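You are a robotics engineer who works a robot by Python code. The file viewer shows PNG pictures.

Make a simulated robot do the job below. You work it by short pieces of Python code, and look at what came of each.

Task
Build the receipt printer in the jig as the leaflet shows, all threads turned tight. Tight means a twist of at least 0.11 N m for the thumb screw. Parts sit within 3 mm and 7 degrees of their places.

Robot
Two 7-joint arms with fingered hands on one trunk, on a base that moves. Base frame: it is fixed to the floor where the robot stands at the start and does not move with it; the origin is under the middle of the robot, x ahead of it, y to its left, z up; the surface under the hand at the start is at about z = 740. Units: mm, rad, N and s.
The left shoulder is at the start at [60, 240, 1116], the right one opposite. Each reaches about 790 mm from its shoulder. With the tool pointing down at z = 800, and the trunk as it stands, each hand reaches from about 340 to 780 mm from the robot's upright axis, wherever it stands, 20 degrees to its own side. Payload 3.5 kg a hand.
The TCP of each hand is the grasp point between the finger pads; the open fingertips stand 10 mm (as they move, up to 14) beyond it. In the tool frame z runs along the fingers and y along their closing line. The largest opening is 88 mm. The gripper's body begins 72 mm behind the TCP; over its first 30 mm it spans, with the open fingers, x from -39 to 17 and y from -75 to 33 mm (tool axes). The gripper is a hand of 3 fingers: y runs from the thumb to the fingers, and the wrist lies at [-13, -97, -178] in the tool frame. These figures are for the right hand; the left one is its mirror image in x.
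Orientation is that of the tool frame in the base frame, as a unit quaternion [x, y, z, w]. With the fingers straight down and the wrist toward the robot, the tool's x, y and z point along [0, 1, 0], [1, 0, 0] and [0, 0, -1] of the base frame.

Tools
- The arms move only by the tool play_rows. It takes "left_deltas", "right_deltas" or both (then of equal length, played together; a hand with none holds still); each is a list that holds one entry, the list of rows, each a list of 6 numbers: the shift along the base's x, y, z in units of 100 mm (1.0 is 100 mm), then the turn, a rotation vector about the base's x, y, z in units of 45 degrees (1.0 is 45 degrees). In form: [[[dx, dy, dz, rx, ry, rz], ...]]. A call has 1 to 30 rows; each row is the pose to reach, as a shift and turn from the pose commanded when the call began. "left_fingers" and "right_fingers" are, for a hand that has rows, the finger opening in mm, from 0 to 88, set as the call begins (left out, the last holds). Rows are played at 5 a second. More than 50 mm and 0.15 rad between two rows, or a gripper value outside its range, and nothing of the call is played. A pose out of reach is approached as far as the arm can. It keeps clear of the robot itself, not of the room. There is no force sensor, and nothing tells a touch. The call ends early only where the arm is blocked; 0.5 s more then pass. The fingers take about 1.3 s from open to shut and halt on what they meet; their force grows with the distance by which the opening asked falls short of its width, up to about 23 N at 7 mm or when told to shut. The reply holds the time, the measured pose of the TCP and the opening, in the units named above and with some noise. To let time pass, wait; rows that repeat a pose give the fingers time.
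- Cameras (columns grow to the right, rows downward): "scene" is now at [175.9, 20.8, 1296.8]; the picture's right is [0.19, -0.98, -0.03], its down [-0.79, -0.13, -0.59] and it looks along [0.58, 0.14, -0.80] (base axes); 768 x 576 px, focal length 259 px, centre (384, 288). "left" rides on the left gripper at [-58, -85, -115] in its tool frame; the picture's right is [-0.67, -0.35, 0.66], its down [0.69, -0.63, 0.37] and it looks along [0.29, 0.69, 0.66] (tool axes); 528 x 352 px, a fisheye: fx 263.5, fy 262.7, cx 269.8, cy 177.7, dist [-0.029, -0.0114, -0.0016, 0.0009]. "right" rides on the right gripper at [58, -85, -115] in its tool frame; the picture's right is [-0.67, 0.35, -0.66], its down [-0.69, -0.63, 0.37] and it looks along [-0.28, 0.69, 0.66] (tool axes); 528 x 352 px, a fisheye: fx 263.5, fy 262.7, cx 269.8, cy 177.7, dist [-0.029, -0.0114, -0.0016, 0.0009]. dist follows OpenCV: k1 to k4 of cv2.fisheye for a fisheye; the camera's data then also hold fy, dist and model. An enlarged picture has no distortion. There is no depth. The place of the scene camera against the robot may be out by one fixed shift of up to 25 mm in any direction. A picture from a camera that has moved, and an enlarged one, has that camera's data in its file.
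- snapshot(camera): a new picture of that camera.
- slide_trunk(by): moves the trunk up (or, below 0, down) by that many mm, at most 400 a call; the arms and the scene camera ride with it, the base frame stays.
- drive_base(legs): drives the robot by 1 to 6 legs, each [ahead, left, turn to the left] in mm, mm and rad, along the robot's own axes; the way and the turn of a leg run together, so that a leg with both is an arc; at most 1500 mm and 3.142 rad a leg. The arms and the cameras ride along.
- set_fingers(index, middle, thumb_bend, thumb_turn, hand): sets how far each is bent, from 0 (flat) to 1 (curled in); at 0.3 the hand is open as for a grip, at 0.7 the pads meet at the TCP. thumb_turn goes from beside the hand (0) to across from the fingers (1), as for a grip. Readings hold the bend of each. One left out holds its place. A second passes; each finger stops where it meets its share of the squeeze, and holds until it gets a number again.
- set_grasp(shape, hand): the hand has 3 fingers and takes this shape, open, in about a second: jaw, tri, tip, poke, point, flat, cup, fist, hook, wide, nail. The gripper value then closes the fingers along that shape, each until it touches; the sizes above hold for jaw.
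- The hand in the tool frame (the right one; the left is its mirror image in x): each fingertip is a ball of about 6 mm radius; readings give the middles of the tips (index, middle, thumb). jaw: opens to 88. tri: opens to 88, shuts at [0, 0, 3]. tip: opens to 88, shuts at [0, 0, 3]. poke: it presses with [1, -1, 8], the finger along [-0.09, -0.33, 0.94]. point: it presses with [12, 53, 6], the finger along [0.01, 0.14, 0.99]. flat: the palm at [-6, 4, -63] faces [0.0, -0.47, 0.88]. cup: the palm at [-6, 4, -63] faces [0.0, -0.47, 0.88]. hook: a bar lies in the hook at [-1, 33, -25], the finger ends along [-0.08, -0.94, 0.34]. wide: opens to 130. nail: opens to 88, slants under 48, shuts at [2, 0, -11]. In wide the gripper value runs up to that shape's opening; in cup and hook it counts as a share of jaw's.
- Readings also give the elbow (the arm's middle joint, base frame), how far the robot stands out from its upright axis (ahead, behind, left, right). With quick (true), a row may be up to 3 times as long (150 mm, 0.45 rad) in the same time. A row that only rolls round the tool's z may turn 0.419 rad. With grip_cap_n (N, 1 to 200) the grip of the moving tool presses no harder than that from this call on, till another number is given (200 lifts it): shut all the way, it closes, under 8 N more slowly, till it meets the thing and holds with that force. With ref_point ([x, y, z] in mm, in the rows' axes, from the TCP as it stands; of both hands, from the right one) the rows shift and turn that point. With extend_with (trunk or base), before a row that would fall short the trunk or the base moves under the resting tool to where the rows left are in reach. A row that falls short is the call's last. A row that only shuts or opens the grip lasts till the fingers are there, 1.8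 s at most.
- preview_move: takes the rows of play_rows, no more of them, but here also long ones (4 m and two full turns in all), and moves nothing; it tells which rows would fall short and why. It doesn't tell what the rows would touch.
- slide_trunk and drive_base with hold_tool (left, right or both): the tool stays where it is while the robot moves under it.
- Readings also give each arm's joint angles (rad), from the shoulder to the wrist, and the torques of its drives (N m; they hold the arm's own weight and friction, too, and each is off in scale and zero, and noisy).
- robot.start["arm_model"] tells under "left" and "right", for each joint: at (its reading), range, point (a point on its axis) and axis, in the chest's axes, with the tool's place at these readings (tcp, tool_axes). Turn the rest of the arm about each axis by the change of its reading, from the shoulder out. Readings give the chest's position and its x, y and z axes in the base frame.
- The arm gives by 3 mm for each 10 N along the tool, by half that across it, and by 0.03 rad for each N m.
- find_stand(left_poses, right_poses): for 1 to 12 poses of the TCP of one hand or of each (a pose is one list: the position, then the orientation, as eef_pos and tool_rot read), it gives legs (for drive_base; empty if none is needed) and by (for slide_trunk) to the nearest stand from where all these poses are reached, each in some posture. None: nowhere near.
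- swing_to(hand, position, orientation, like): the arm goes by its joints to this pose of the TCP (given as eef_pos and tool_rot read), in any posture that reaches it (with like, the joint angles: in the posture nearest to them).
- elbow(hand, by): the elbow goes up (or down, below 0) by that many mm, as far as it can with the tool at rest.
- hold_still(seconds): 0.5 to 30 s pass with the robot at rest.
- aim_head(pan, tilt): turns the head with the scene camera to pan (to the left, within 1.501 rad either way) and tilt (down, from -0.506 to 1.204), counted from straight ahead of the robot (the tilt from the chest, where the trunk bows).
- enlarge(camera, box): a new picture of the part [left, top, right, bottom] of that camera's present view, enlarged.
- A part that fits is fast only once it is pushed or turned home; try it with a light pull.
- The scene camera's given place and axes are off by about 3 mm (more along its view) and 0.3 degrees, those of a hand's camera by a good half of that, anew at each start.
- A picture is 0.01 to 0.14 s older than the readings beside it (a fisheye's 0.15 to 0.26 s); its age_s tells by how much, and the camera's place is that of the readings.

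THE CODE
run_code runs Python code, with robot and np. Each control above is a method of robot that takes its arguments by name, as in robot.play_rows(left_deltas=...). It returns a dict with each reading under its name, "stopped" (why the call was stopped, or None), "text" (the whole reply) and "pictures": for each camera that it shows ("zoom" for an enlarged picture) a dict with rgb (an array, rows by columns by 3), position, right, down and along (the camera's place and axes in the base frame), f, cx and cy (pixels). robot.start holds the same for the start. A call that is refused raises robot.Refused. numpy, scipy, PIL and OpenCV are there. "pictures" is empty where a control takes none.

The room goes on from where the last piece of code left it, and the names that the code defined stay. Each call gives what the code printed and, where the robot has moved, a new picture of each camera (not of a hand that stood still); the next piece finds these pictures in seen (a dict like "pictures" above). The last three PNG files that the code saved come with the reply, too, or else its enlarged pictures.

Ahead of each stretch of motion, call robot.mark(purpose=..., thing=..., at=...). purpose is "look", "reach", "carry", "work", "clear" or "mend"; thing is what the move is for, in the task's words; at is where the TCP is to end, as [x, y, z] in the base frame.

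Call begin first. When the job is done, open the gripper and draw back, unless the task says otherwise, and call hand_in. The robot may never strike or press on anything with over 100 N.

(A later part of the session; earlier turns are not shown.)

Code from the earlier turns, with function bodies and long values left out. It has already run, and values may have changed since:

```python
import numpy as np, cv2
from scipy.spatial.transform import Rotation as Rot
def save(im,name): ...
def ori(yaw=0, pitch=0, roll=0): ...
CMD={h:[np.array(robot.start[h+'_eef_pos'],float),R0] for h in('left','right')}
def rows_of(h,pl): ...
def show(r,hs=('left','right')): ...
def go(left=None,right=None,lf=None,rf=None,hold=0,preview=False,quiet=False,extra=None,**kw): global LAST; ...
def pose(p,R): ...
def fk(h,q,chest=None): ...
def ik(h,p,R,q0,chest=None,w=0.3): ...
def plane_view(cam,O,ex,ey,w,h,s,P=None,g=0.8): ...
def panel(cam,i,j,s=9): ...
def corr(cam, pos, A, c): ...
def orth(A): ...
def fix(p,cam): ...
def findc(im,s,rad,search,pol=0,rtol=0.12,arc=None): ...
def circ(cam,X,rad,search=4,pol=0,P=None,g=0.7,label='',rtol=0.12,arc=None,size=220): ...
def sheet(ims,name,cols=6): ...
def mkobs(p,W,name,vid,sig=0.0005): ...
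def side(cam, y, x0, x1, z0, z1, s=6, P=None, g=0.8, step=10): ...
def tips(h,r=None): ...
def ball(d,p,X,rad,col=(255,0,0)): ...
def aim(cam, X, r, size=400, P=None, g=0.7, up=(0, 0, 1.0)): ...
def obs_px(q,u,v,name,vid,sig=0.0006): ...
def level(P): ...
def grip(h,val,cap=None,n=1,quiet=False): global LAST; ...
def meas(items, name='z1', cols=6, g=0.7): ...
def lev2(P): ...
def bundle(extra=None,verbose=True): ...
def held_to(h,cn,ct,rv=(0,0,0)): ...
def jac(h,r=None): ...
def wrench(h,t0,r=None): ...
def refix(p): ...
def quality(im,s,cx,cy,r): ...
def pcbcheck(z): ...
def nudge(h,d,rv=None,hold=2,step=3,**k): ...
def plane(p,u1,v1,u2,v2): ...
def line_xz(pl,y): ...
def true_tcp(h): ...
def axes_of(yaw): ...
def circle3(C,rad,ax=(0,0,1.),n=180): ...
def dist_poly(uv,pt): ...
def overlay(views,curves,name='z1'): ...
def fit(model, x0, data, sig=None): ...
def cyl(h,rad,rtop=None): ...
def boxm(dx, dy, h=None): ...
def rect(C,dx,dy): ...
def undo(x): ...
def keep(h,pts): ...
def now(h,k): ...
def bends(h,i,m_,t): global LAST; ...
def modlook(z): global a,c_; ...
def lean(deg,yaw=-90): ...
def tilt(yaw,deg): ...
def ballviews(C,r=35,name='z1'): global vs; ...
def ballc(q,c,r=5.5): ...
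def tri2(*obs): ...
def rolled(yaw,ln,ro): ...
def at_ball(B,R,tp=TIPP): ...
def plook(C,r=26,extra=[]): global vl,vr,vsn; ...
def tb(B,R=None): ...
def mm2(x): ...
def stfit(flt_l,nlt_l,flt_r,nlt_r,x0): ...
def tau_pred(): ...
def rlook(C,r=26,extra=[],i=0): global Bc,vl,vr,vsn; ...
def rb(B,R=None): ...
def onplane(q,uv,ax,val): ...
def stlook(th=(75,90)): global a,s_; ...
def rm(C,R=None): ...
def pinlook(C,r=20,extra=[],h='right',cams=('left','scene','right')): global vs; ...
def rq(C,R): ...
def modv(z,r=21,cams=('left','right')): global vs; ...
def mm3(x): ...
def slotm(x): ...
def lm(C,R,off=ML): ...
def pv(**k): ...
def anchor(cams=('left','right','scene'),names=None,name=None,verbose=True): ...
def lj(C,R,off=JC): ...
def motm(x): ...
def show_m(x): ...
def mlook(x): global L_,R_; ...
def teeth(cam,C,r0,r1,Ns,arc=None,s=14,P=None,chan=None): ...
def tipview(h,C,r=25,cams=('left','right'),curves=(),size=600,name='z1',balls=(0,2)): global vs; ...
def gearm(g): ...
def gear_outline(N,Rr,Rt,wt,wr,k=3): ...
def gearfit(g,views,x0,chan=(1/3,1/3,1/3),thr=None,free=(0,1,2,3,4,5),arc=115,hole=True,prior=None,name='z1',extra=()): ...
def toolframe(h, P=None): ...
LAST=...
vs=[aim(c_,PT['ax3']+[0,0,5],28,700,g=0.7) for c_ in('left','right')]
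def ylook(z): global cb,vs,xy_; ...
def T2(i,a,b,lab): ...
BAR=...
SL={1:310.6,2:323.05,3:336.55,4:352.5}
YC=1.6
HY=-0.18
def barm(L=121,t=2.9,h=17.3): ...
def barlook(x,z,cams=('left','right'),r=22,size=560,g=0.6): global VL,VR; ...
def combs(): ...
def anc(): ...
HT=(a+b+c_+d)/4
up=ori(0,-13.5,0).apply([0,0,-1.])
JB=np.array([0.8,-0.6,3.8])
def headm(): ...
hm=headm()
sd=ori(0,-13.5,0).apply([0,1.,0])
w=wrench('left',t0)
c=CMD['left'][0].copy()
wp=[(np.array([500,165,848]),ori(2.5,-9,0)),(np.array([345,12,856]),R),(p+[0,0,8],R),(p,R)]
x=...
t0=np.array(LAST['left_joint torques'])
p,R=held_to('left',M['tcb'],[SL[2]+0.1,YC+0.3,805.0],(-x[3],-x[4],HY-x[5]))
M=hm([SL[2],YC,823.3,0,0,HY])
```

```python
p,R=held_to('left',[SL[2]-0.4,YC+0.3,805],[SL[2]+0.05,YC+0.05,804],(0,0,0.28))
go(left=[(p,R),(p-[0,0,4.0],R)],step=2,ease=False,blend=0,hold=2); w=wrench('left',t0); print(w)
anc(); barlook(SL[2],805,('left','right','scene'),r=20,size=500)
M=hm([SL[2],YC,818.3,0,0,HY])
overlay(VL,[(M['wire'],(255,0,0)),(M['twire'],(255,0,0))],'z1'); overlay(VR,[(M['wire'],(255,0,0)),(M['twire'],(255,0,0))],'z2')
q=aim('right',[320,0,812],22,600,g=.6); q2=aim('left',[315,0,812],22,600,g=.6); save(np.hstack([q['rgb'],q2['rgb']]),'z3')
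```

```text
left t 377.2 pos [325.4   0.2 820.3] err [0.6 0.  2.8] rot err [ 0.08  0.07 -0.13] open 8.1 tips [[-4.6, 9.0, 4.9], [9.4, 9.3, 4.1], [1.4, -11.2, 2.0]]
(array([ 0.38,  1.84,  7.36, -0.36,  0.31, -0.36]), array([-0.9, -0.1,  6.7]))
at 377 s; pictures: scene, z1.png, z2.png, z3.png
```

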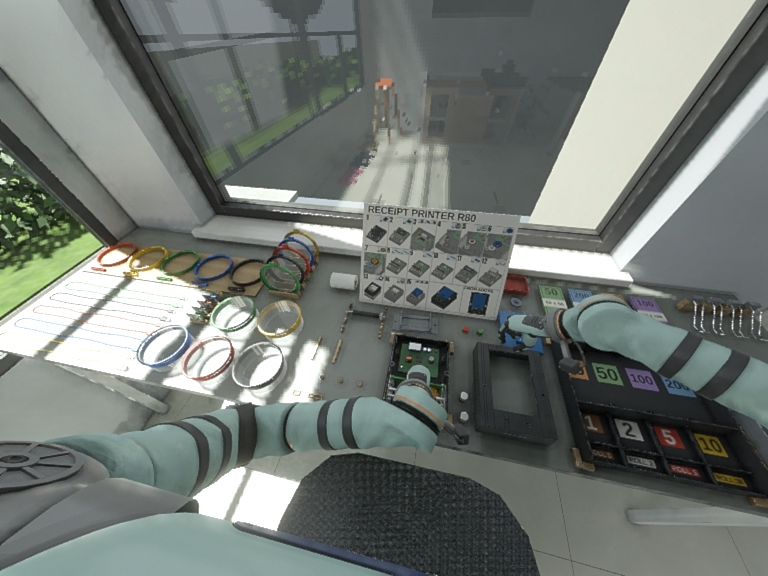

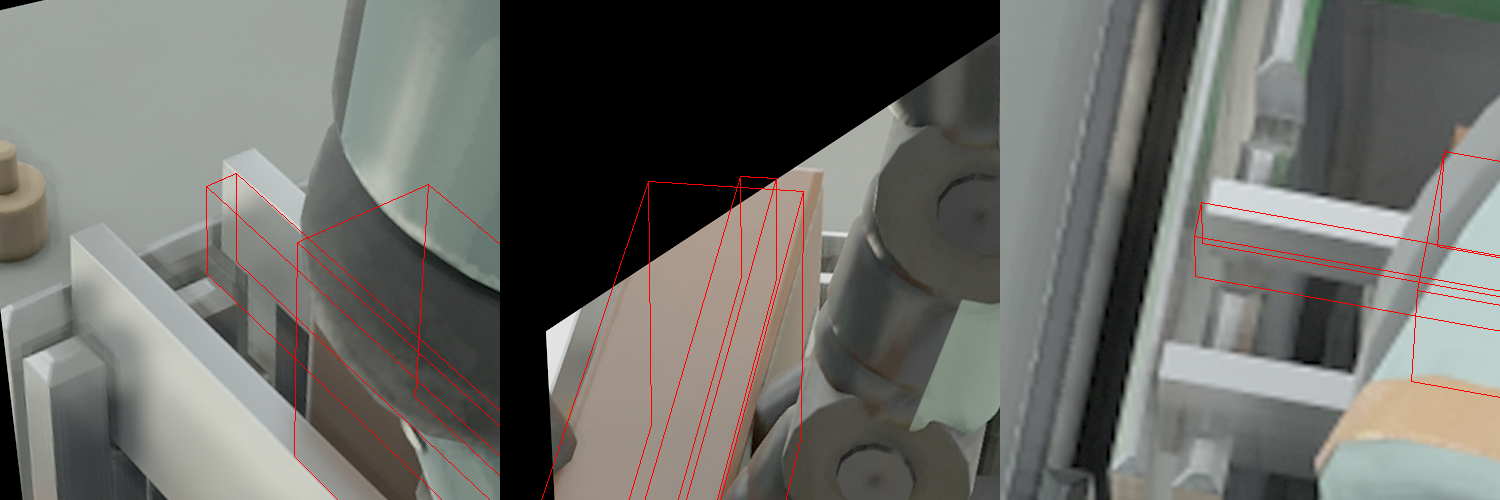

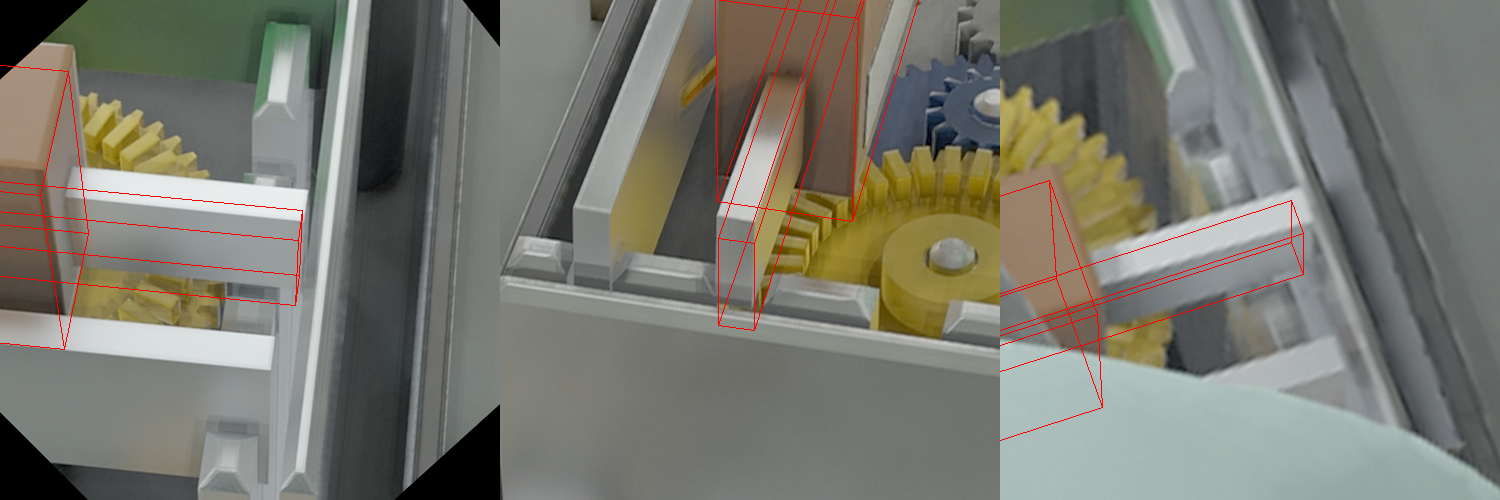

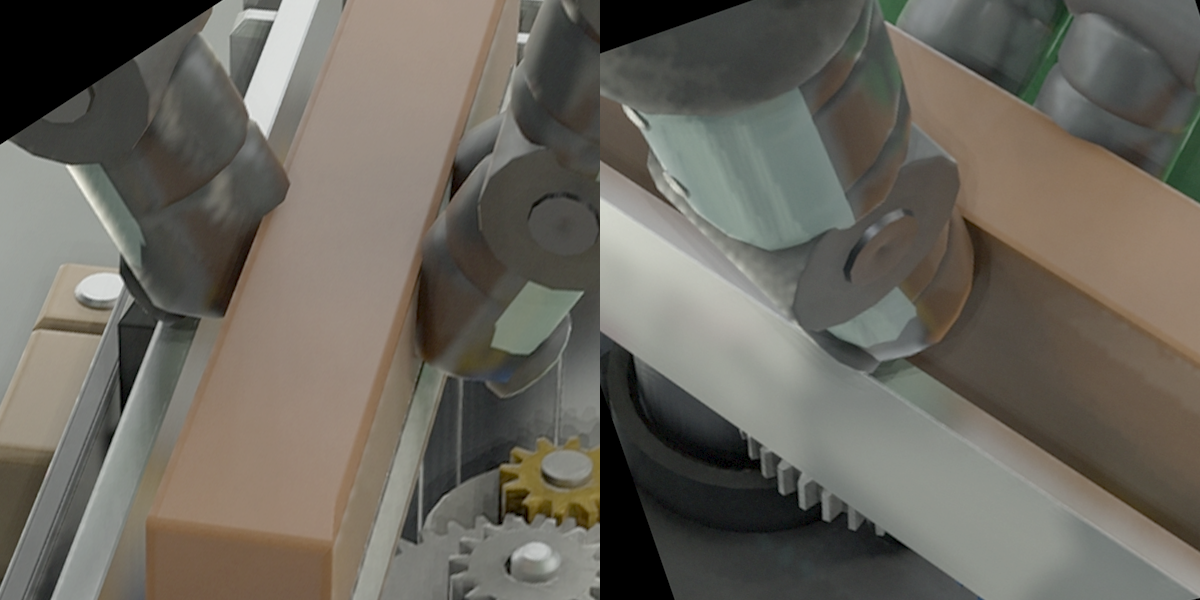

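```python
x=fit(hm,[323.5,1,821,0,0,0],[(VL[0],'tLft',[(222,160)]),(VL[0],'tLrt',[(253,148)]),(VL[2],'tLft',[(207,214)]),(VL[2],'tLrt',[(213,180)]),(VL[1],'Lrt',[(322,172)]),
 (VR[0],'tRft',[(306,217)]),(VR[0],'tRrt',[(309,189)]),(VR[0],'Rrt',[(73,44)]),(VR[0],'Rft',[(44,168)]),
 (VR[1],'tRft',[(219,216)]),(VR[1],'tRrt',[(255,221)]),(VR[1],'Rrb',[(354,196)]),(VR[2],'tRrt',[(300,186)]),(VR[2],'tRft',[(311,216)]),(VR[2],'Rrt',[(58,166)]),(q,'Rft',[(147,519)]),(q,'Rrt',[(332,542)])])
M=hm(x); print(M['tLb'].round(2),M['tRb'].round(2),M['tcb'].round(2))
```

```text
fit [323.9    1.1  820.89  -0.29   1.    -0.72] res px [ 1.  1.  0.  1. -3. -1. -2. -1. -3. -3.  0.  1.  1. -1.  1.  0.  0. -1. -1. -1. -1. -0. -1.  6. -2. -2. -1.  0. -4. -5. -1.  1. -3.  2.]
[324.34  61.6  802.29] [322.82 -59.58 802.91] [323.58   1.01 802.6 ]
at 377 s; pictures: none, as the robot has not moved
```

```python
p,R=held_to('left',M['tcb'],[SL[2]+0.05,YC-0.15,802.6+3.0],(0.2,-0.7,0.5))
go(left=[(p,R),(p-[0,0,1.3],R)],n=3,ease=False,blend=0,hold=2); w=wrench('left',t0); print(w)
anc(); barlook(SL[2],805,('left','right','scene'),r=20,size=500)
M=hm([SL[2],YC,820.5,0,0,HY])
overlay(VL,[(M['wire'],(255,0,0)),(M['twire'],(255,0,0))],'z1'); overlay(VR,[(M['wire'],(255,0,0)),(M['twire'],(255,0,0))],'z2')
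```

```text
left t 378.5 pos [324.9   0.7 820.5] err [0.8 0.1 1.3] rot err [-0.12  0.44 -0.15] open 8.1 tips [[-4.6, 9.0, 4.9], [8.9, 9.4, 2.5], [0.4, -10.7, 1.9]]
(array([ 0.48,  1.16,  4.12, -0.41,  0.02, -0.29]), array([ 0.4, -1. ,  3.9]))
at 379 s; pictures: scene, z1.png, z2.png
```

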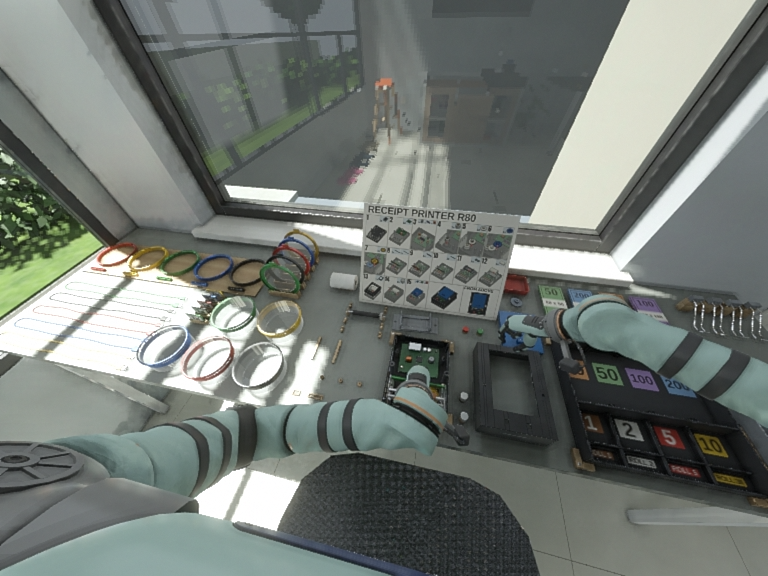

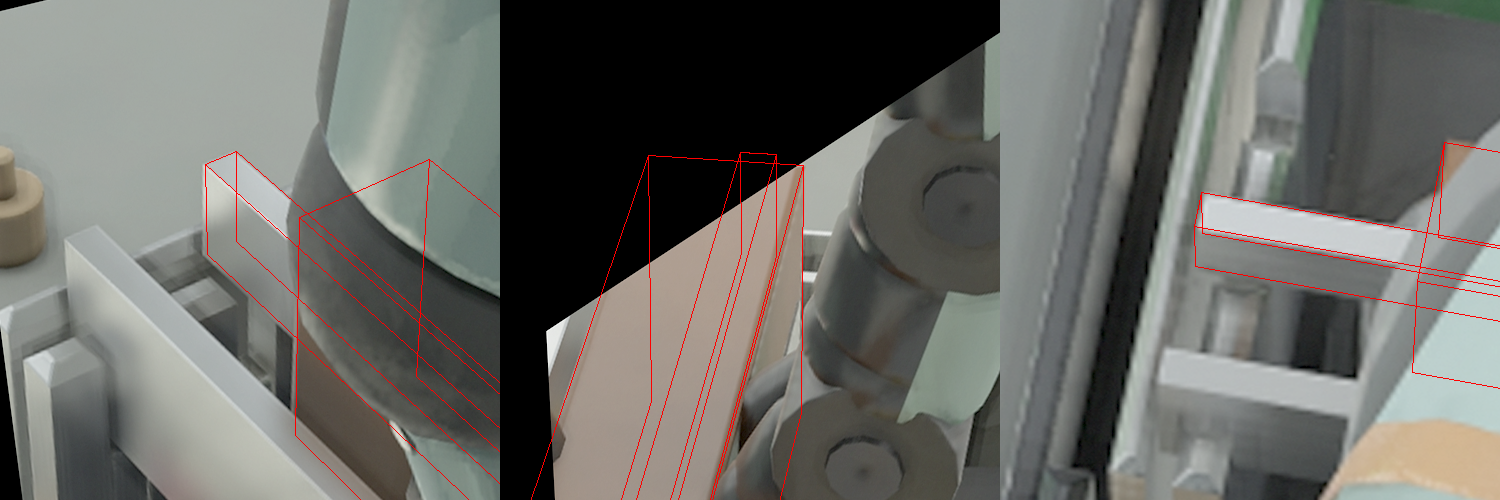

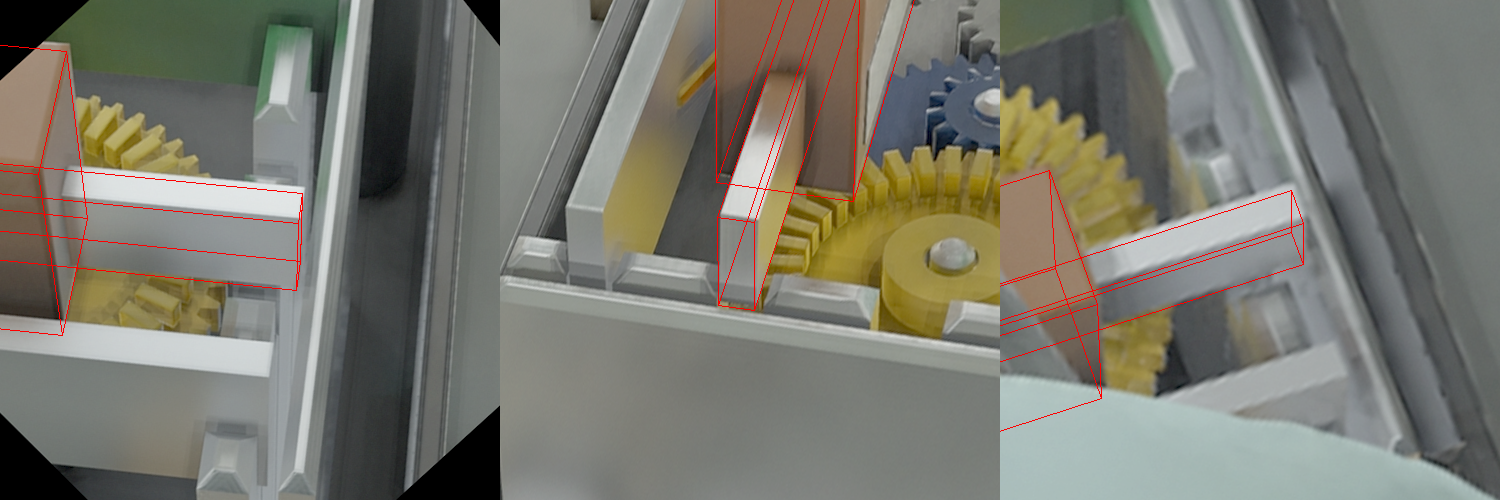

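```python
c=CMD['left'][0].copy()
go(left=[(c+[0,0,0.8],None)],lf=17,n=2,ease=False,hold=2)
anc(); barlook(SL[2],800,('left','right','scene'),r=20,size=500)
M=hm([SL[2],YC,810.6,0,0,HY])
overlay(VL,[(M['wire'],(255,0,0)),(M['twire'],(255,0,0))],'z1'); overlay(VR,[(M['wire'],(255,0,0)),(M['twire'],(255,0,0))],'z2')
```

```text
left t 380.1 pos [324.6   0.7 820.2] err [0.5 0.1 0.2] rot err [-0.04  0.36 -0.15] open 18.3 tips [[-5.2, 14.8, 3.4], [9.6, 14.4, 2.9], [0.2, -15.0, 1.7]]
at 380 s; pictures: scene, left, z1.png, z2.png
```

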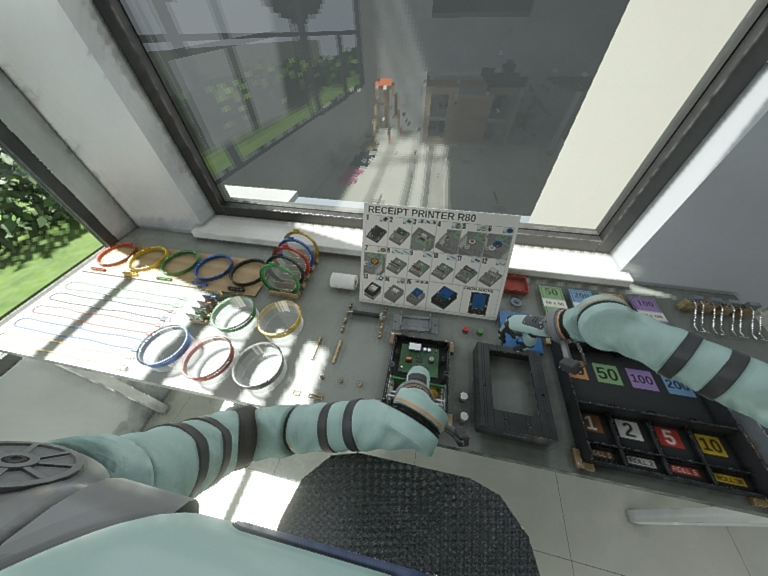

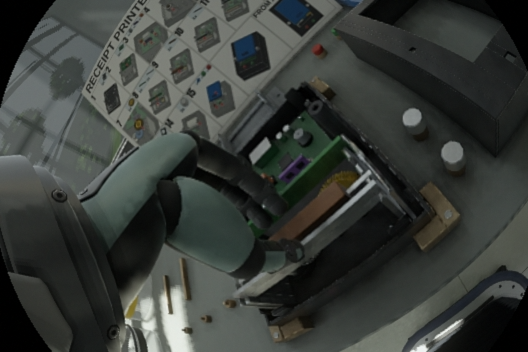

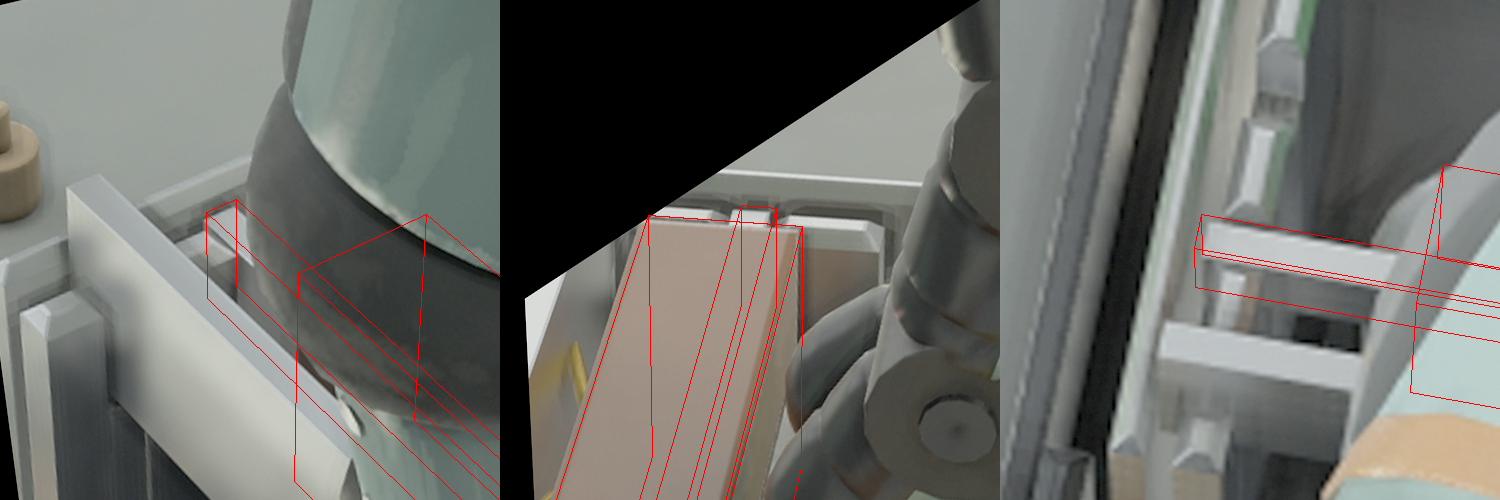

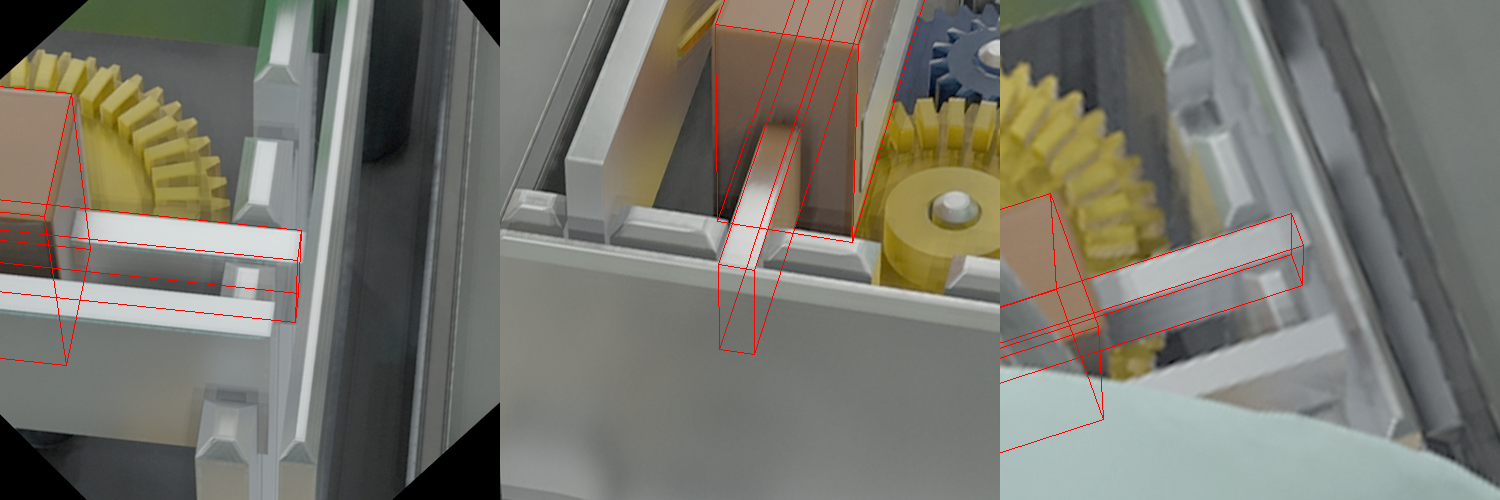

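```python
cs=[[553,125,754],[553,225,754]]
VA=[aim('right',c_,22,500) for c_ in cs]; VB=[aim('scene',c_,22,500) for c_ in cs]
def rollm(Rr=7.0,Rg=12.4):
    def m(x):
        C=np.array(x[:3]); R=Rot.from_euler('xyz',[x[3],0,x[4]],degrees=True); a=R.apply([0,1.,0]); f=lambda s:C+a*s
        d=dict(L=f(60.5),R=f(-60.5),Le=circle3(f(60.5),2.5,a),Re=circle3(f(-60.5),2.5,a),rL=circle3(f(39.7),Rr,a),rR=circle3(f(-39.3),Rr,a),gi=circle3(f(-45.4),Rg,a),go=circle3(f(-51.4),Rg,a),ax=np.linspace(f(-60.5),f(60.5),40),a=a,c=C)
        return d
    return m
rm=rollm()
def rdraw(M): return [(M[k],(255,0,0)) for k in('Le','Re','rL','rR','gi','go')]
M=rm([*BAR['roller'],0,0]); overlay([VA[0],VB[0]],rdraw(M),'z2'); overlay([VA[1],VB[1]],rdraw(M),'z3')
c=CMD['left'][0].copy(); Ro=BAR['roller']; RR=ori(1.7,-2,0)
hov,_=at_ball(Ro+[0,-2.5,16],RR,JB)
wp=[(c+[0,0,20],None),(np.array([365,35,852]),RR),(np.array([520,160,835]),RR),(hov+[0,0,12],RR),(hov,RR)]
if pv(left=wp,blend=16):
    robot.mark(purpose='reach',thing='roller',at=list(hov))
    go(left=wp,blend=16,hold=3,lf=24)
anchor(verbose=False)
tp=tipview('left',Ro+[0,0,8],32,cams=('left','right'),balls=(0,1,2),size=700,curves=rdraw(M)+[(M['ax'],(255,255,0))])
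```

```text
every row is in reach
left t 383.0 pos [552.6 172.2 770.8] err [-0.9 -0.4 -2.6] rot err [ 0.05 -0.03  0.17] open 23.6 tips [[-4.2, 17.6, 3.6], [9.1, 18.1, 3.9], [0.7, -17.6, 1.7]]
true tcp [552.6 172.2 770.8] tips [[570.4, 168.6, 767.8], [570.5, 181.9, 767.6], [535.1, 172.3, 768.5]]
at 383 s; pictures: scene, left, z2.png, z3.png, z1.png
```

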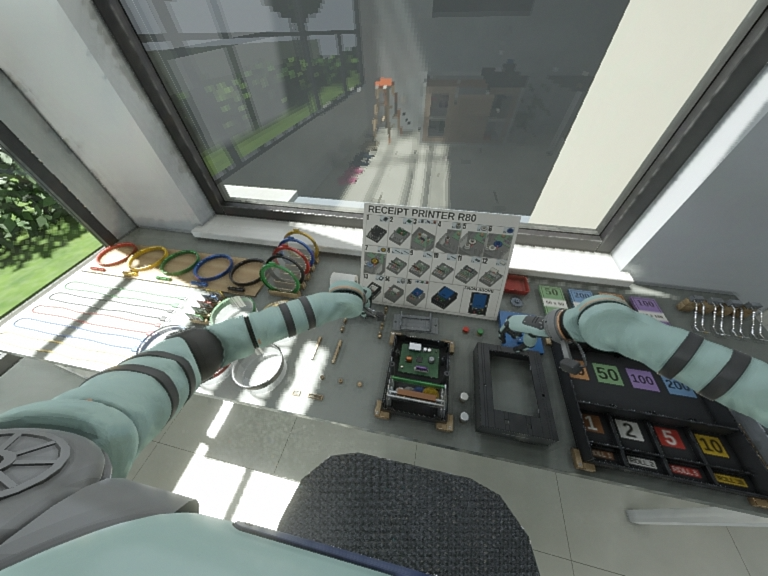

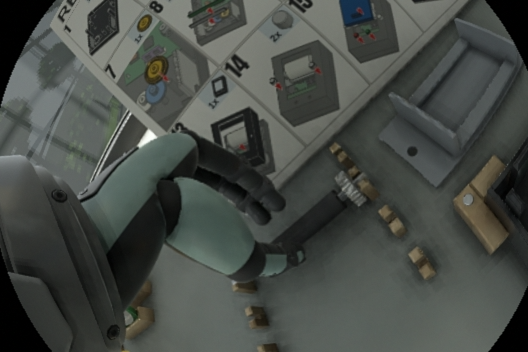

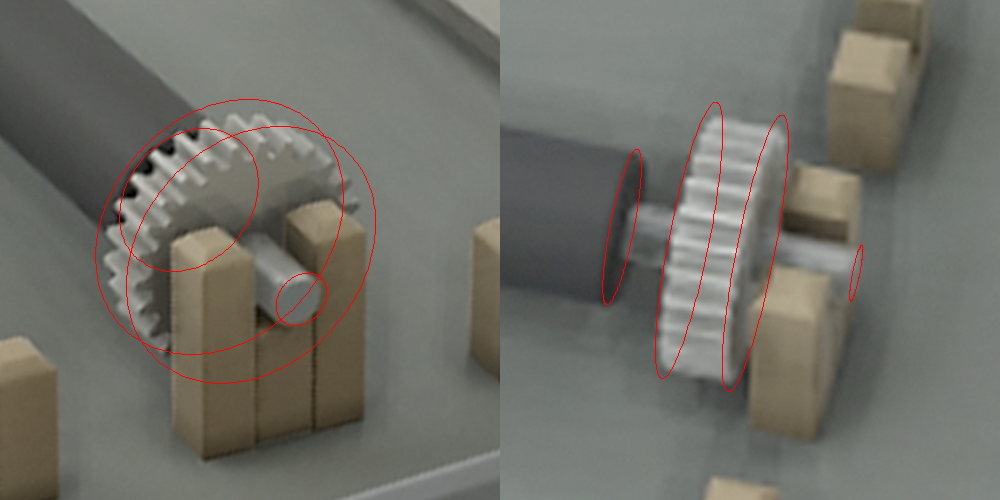

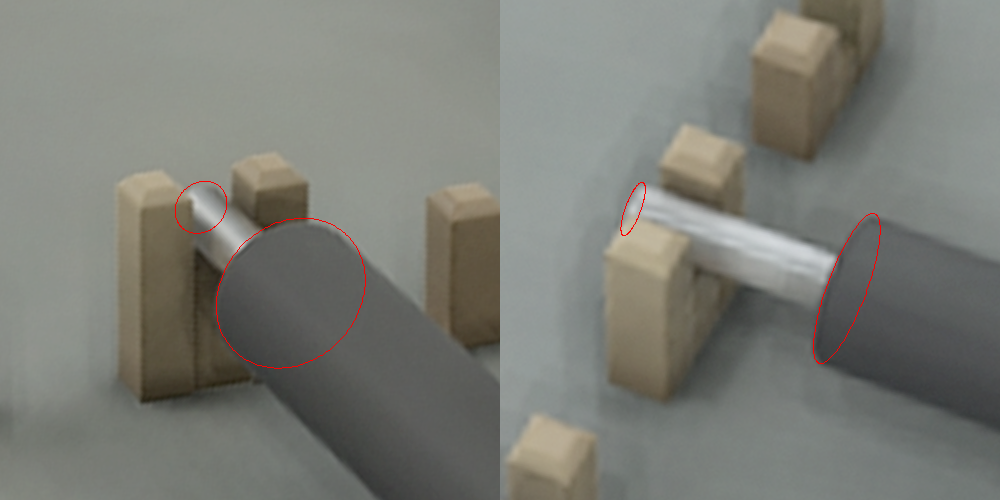

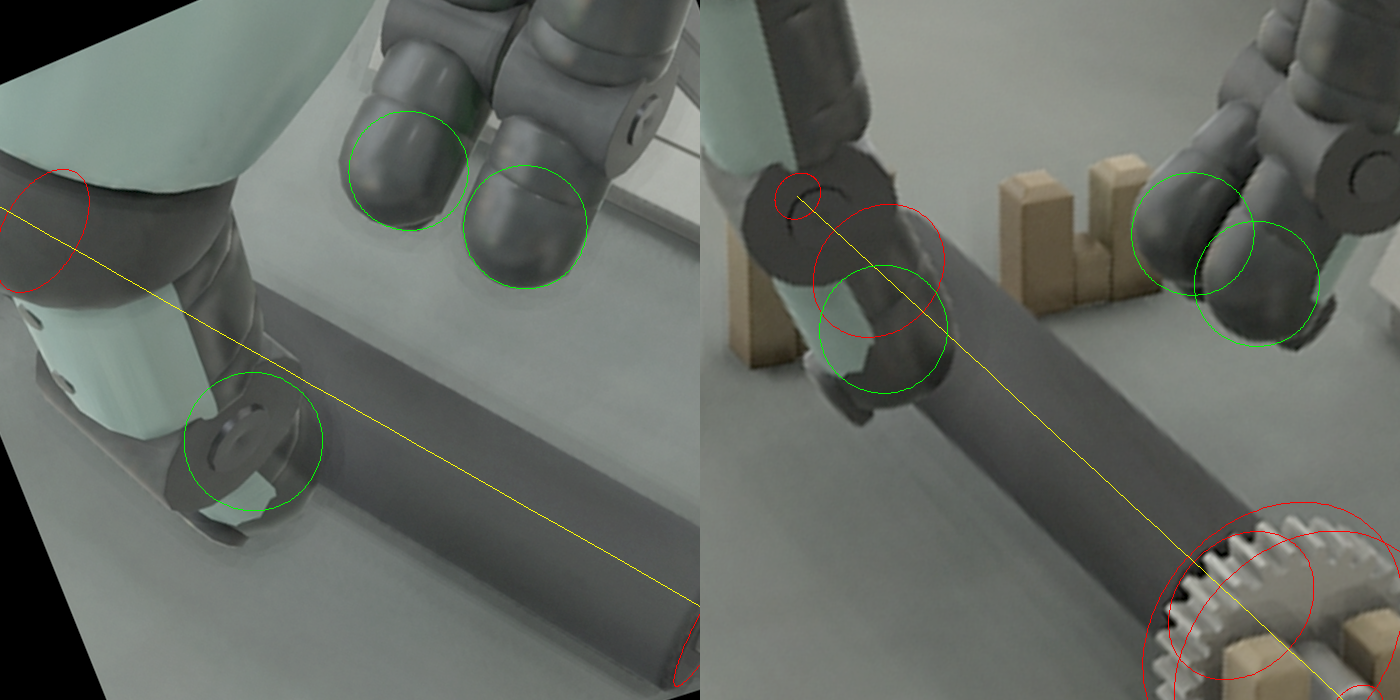

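```python
rm=rollm(6.9,11.2); Ro=np.array([552.8,175.7,753.6]); M=rm([*Ro,0,0])
t0=np.array(LAST['left_joint torques']); c=CMD['left'][0].copy()
go(left=[(c+[-0.2,0.3,-14.5],None)],step=5,hold=2,lf=18.5); w=wrench('left',t0); print(w)
anchor(verbose=False,cams=('right',))
tp=tipview('left',Ro+[0,-3,0],25,cams=('left','right'),balls=(),size=700,curves=[(M['ax'],(255,255,0)),(M['ax']+[-14.5,0,0],(0,255,255)),(M['ax']+[14,0,0],(0,255,255))])
```

```text
left t 384.6 pos [552.4 174.7 757.9] err [-0.9  1.8 -1. ] rot err [ 0.05 -0.03  0.17] open 19.6 tips [[-5.0, 14.9, 3.2], [8.8, 14.4, 3.4], [-1.0, -15.8, 2.0]]
(array([ 1.03,  0.01, -0.42, -0.05,  0.11,  0.06]), array([ 0.7, -0.2, -0.5]))
true tcp [552.4 174.7 757.9] tips []
at 385 s; pictures: scene, left, z1.png
```

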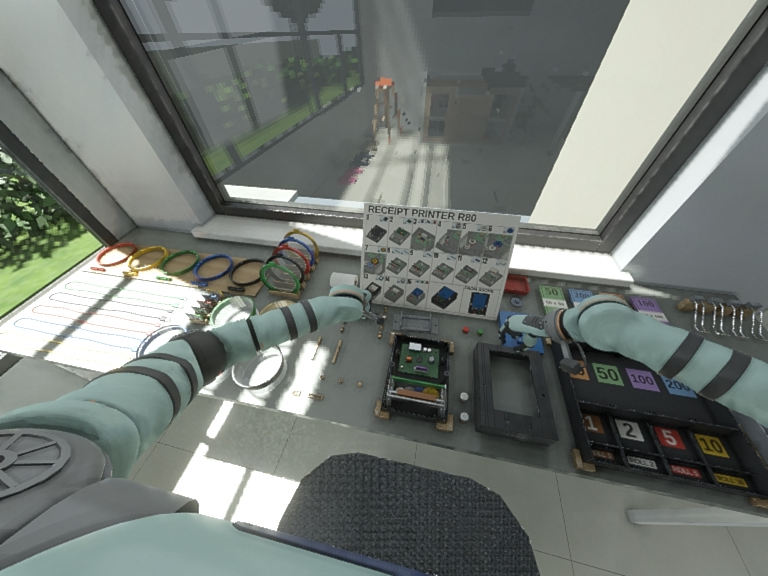

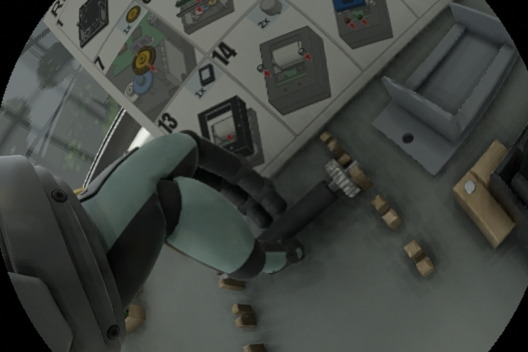

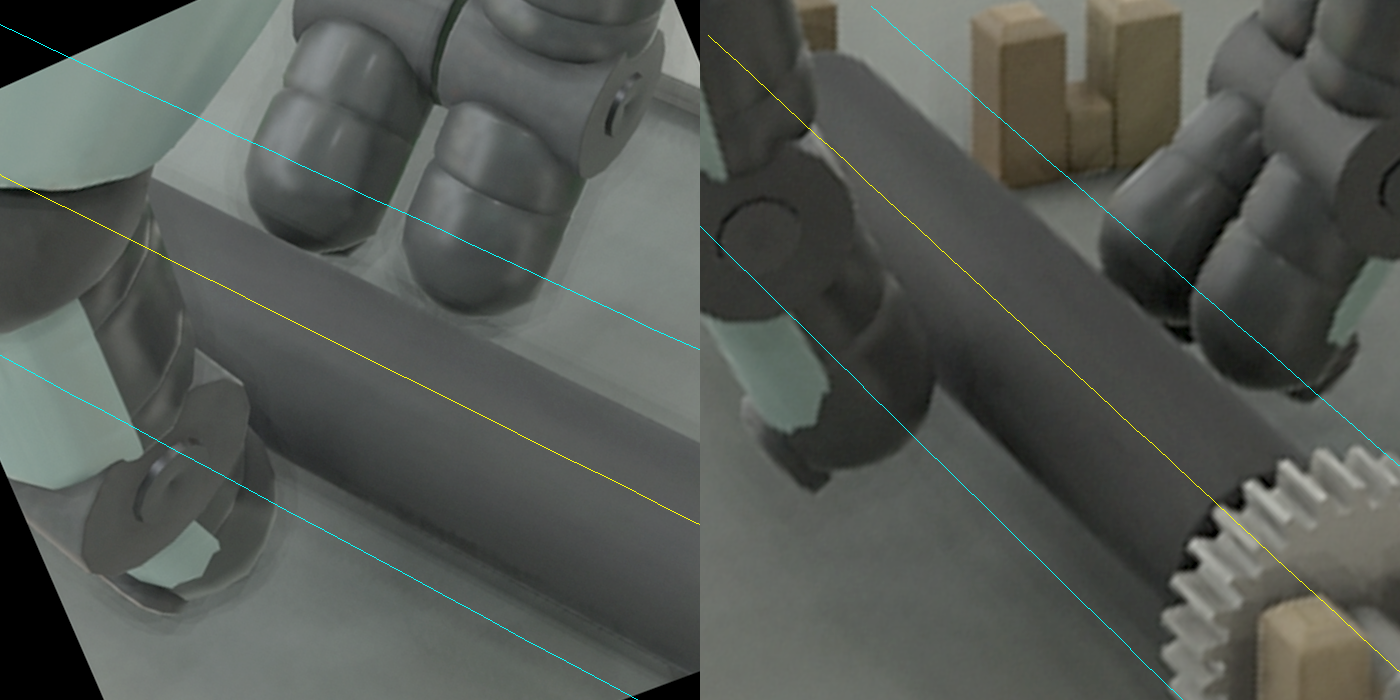

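```python
Z=[]
for lab,a,b,y in(('index',(478,243),(564,317),169.6),('middle',(317,178),(471,245),183.4),('thumb',(180,512),(148,382),173.8)):
    X,e=tri2((vs[0],a),(vs[1],b)); Xp=onplane(vs[1],b,1,y); print(lab,X.round(1),round(e,2),Xp.round(1)); Z.append((X[2]+Xp[2])/2)
print(Z)
```

```text
index [568.7 171.4 753. ] 0.73 [568.4 169.6 754.4]
middle [568.1 185.7 752.8] 0.84 [567.6 183.4 754.5]
thumb [536.4 174.3 752.8] 1.5 [537.6 173.8 753.6]
[np.float64(753.6774860871242), np.float64(753.6229503901735), np.float64(753.2237414277974)]
at 385 s; pictures: none, as the robot has not moved
```

```python
c=CMD['left'][0].copy()
go(left=[(c+[0,0,-0.8],None)],n=1,ease=False,lf=0,hold=5,extra=dict(grip_cap_n=4)); print(wrench('left',t0))
anchor(verbose=False,cams=('right',))
tp=tipview('left',Ro+[0,-3,0],25,cams=('left','right'),balls=(),size=700,curves=[(M['ax'],(255,255,0))]+rdraw(M))
```

```text
left t 386.8 pos [552.4 174.2 757.5] err [-0.9  1.3 -0.6] rot err [ 0.21 -0.02  0.01] open 9.6 tips [[-5.1, 9.6, 3.1], [10.4, 9.9, 4.1], [0.1, -12.6, 3.3]]
(array([-1.11,  0.63,  1.04, -0.04, -0.13,  0.06]), array([-0.4,  0.4,  0.8]))
true tcp [552.4 174.2 757.5] tips []
at 387 s; pictures: scene, left, z1.png
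```

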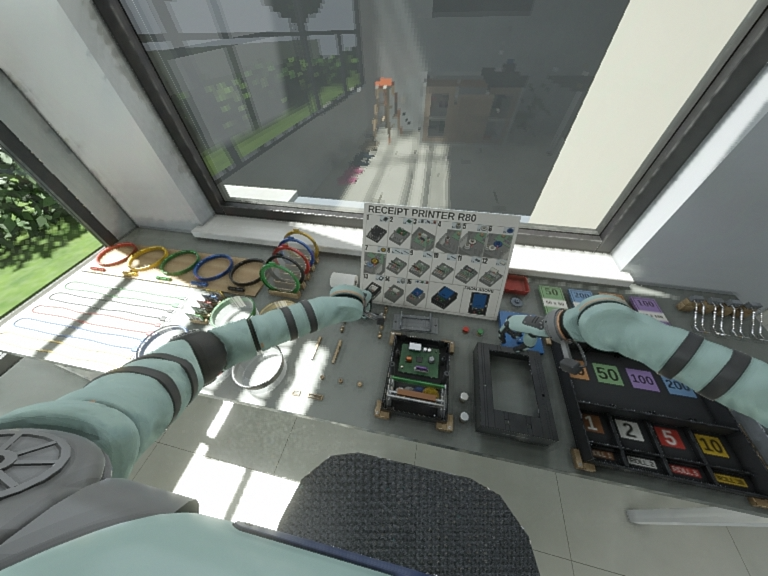

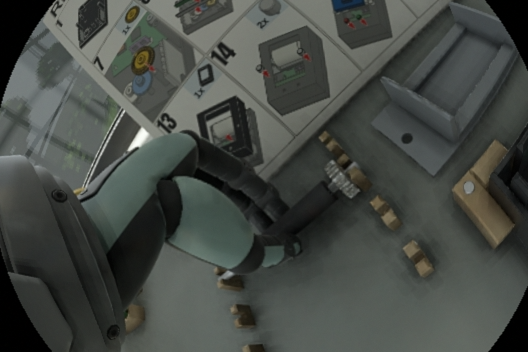

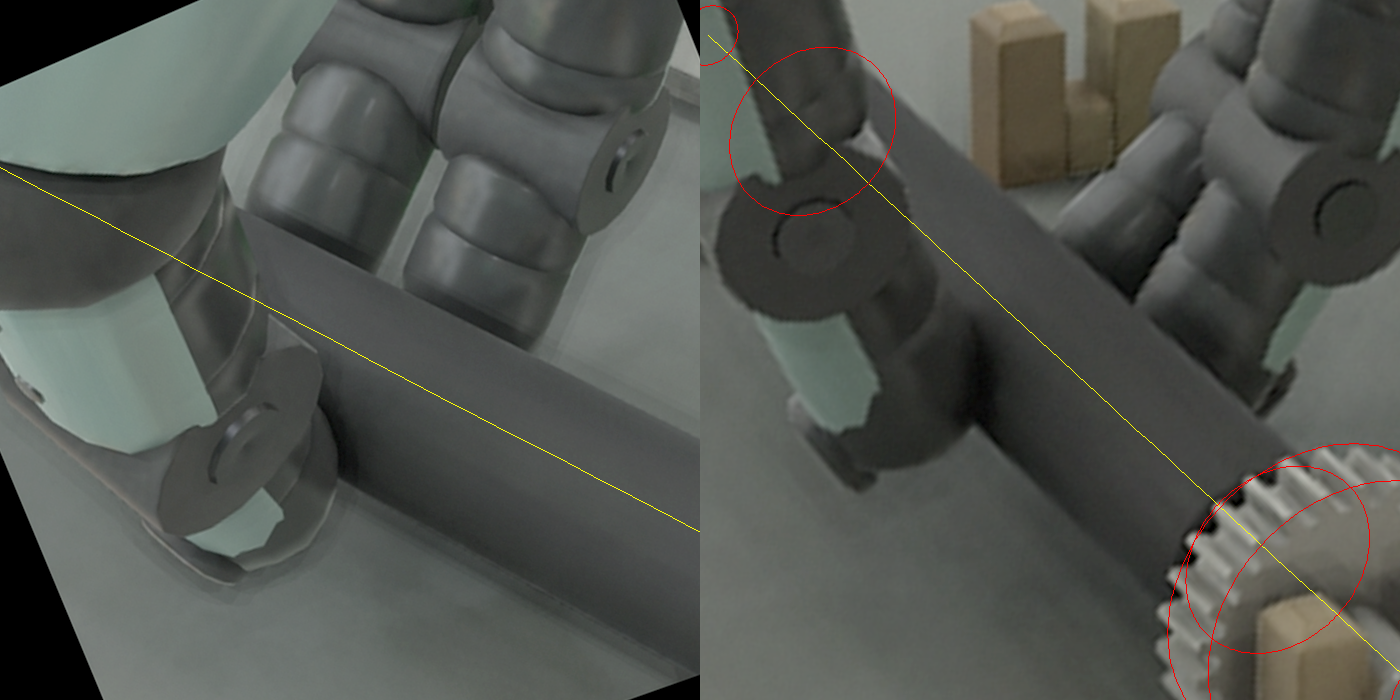

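```python
c=CMD['left'][0].copy()
p,R=held_to('left',Ro,[SL[3]+0.3,YC,825.5],(0,0,0)); print(p.round(1))
robot.mark(purpose='carry',thing='roller',at=list(p))
go(left=[(c+[0,0,16],None)],n=2,ease=False,quiet=True)
wp=[(np.array([540,165,846]),None),(np.array([352,8,850]),R),(p+[0,0,6],R),(p,R)]
if pv(left=wp,blend=14):
    go(left=wp,blend=14,hold=2)
anc(); barlook(SL[3],818,('left','right','scene'),r=26,size=500)
M=rm([SL[3],YC,825.5,0,HY])
overlay(VL,rdraw(M)+combs(),'z1'); overlay(VR,rdraw(M)+combs(),'z2')
q=aim('right',[336.5,0,825],22,600,g=.6); q2=aim('left',[336.5,0,825],22,600,g=.6); save(np.hstack([q['rgb'],q2['rgb']]),'z3')
```

```text
[337.3  -1.2 830. ]
every row is in reach
left t 390.2 pos [335.   -2.9 828.9] err [-2.3 -1.7 -1.1] rot err [0.13 0.06 0.01] open 9.5 tips [[-5.1, 9.6, 3.1], [10.4, 9.9, 4.1], [0.1, -12.6, 3.3]]
at 390 s; pictures: scene, left, z1.png, z2.png, z3.png
```

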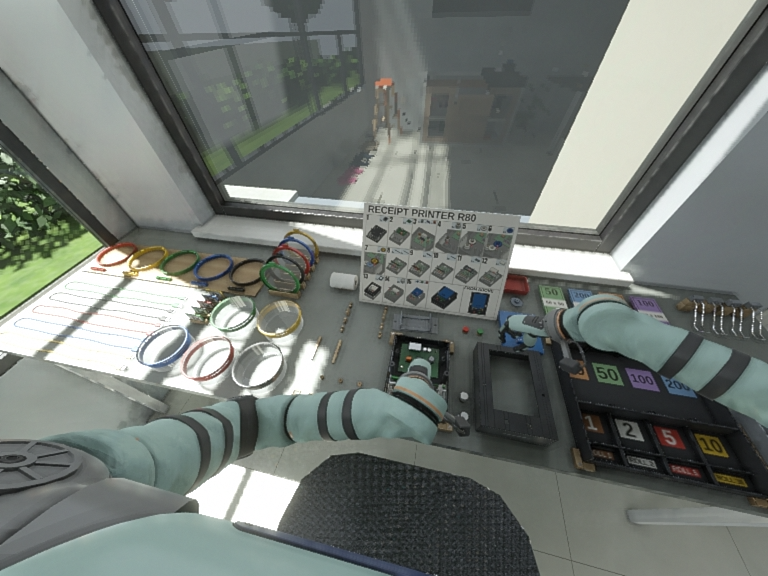

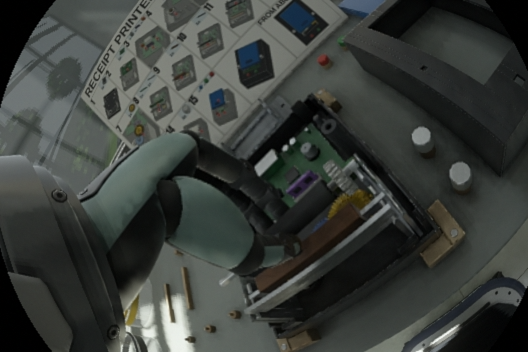

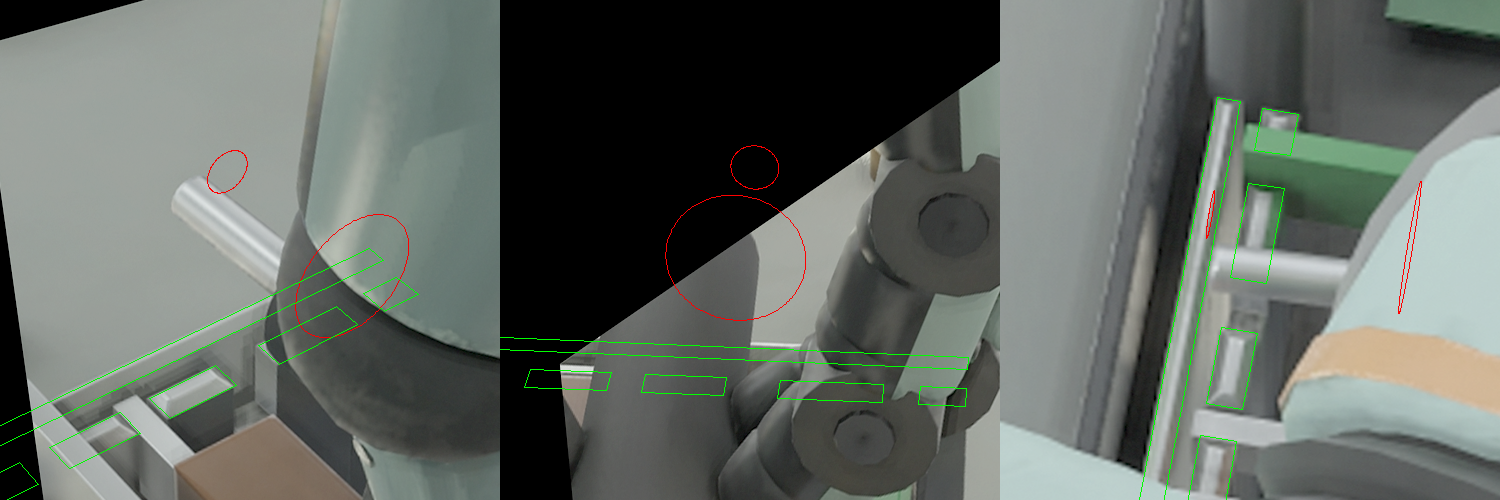

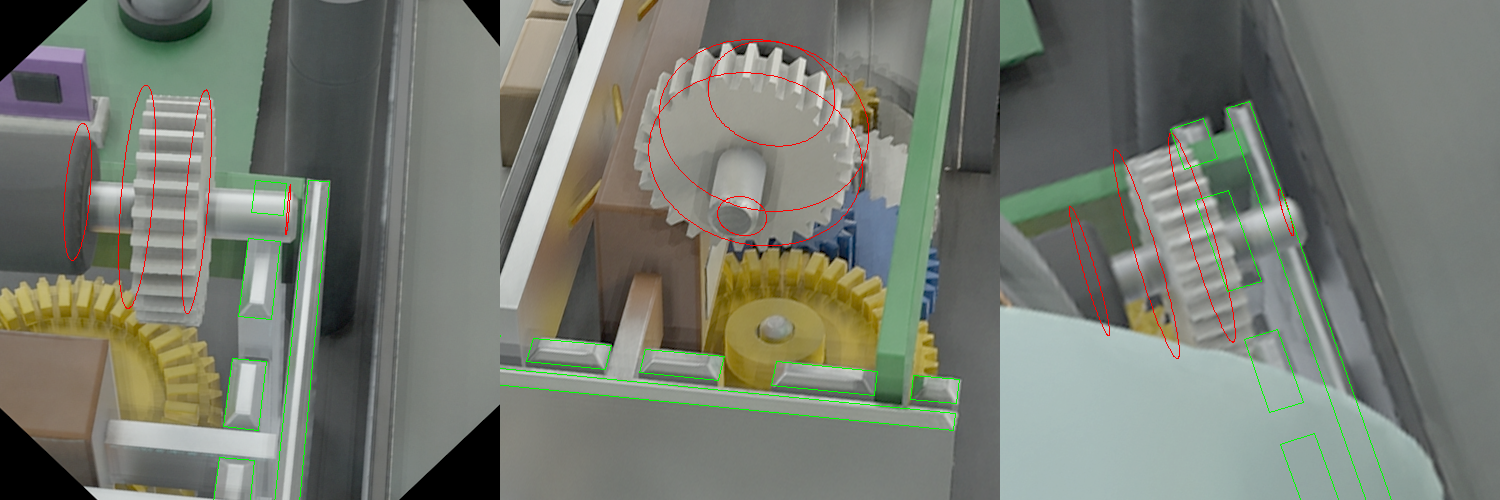

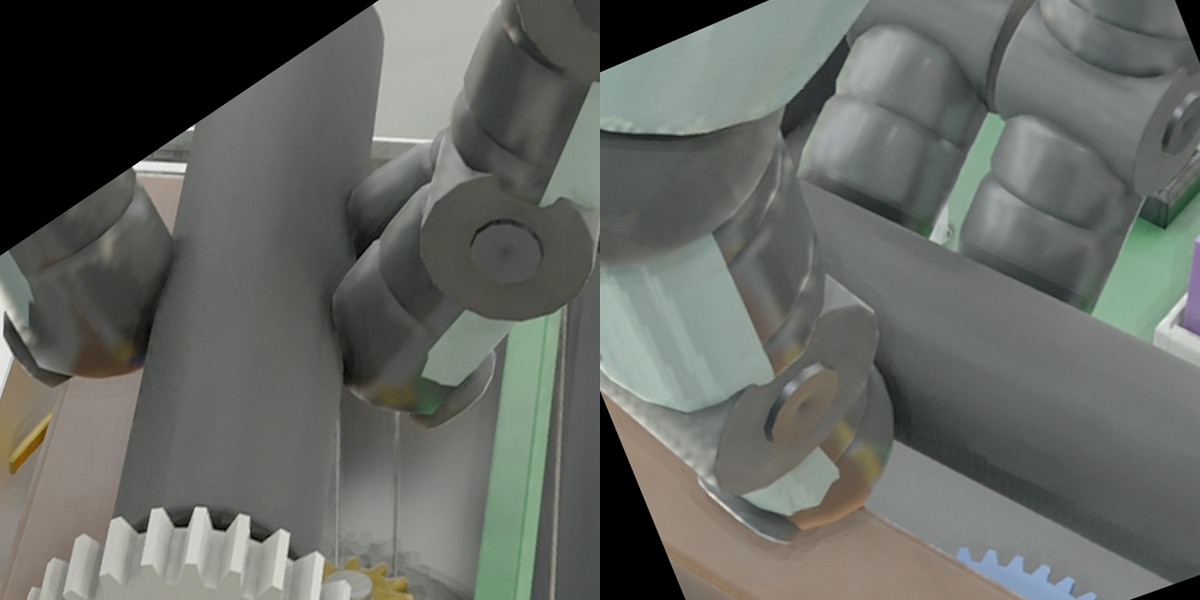

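```python
x=fit(rm,[335,1,825,0,0],[(VL[0],'L',[(189,197)]),(VL[2],'L',[(208,269)]),(VR[0],'R',[(295,217)]),(VR[1],'R',[(236,219)]),(VR[2],'R',[(300,221)])])
M=rm(x); print(M['L'].round(2),M['R'].round(2))
print('nail',tri2((q,(52,386)),(q2,(190,540)))[0].round(1))
t0=np.array(LAST['left_joint torques'])
p,R=held_to('left',x[:3],[SL[3]+0.4,YC,819.3],(-x[3],0,HY-x[4]))
go(left=[(p,R)],step=3,rstep=0.04,ease=False,hold=2); print(wrench('left',t0))
anc(); barlook(SL[3],813,('left','right','scene'),r=20,size=500)
M=rm([SL[3]+0.4,YC,819.3,0,HY])
overlay(VL,rdraw(M)+combs(),'z1'); overlay(VR,rdraw(M)+combs(),'z2')
q=aim('right',[330,0,815],22,600,g=.6); q2=aim('left',[330,0,815],22,600,g=.6); save(np.hstack([q['rgb'],q2['rgb']]),'z3')
```

```text
fit [333.26   0.78 825.42  -0.15   2.07] res px [-2.  1.  1. -2.  0.  0. -4.  1. -4. -3.]
[331.07  61.24 825.26] [335.44 -59.68 825.59]
nail [318.4  -3.6 818.3]
left t 391.3 pos [339.2  -1.8 823.4] err [-1.7 -1.3 -0.5] rot err [0.17 0.06 0.39] open 9.5 tips [[-5.1, 9.6, 3.1], [10.4, 9.9, 4.1], [0.1, -12.6, 3.3]]
(array([ 0.34, -0.14,  0.57,  0.06,  0.21, -0.02]), array([-0.4,  0.1,  0.2]))
at 391 s; pictures: scene, left, z1.png, z2.png, z3.png
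```

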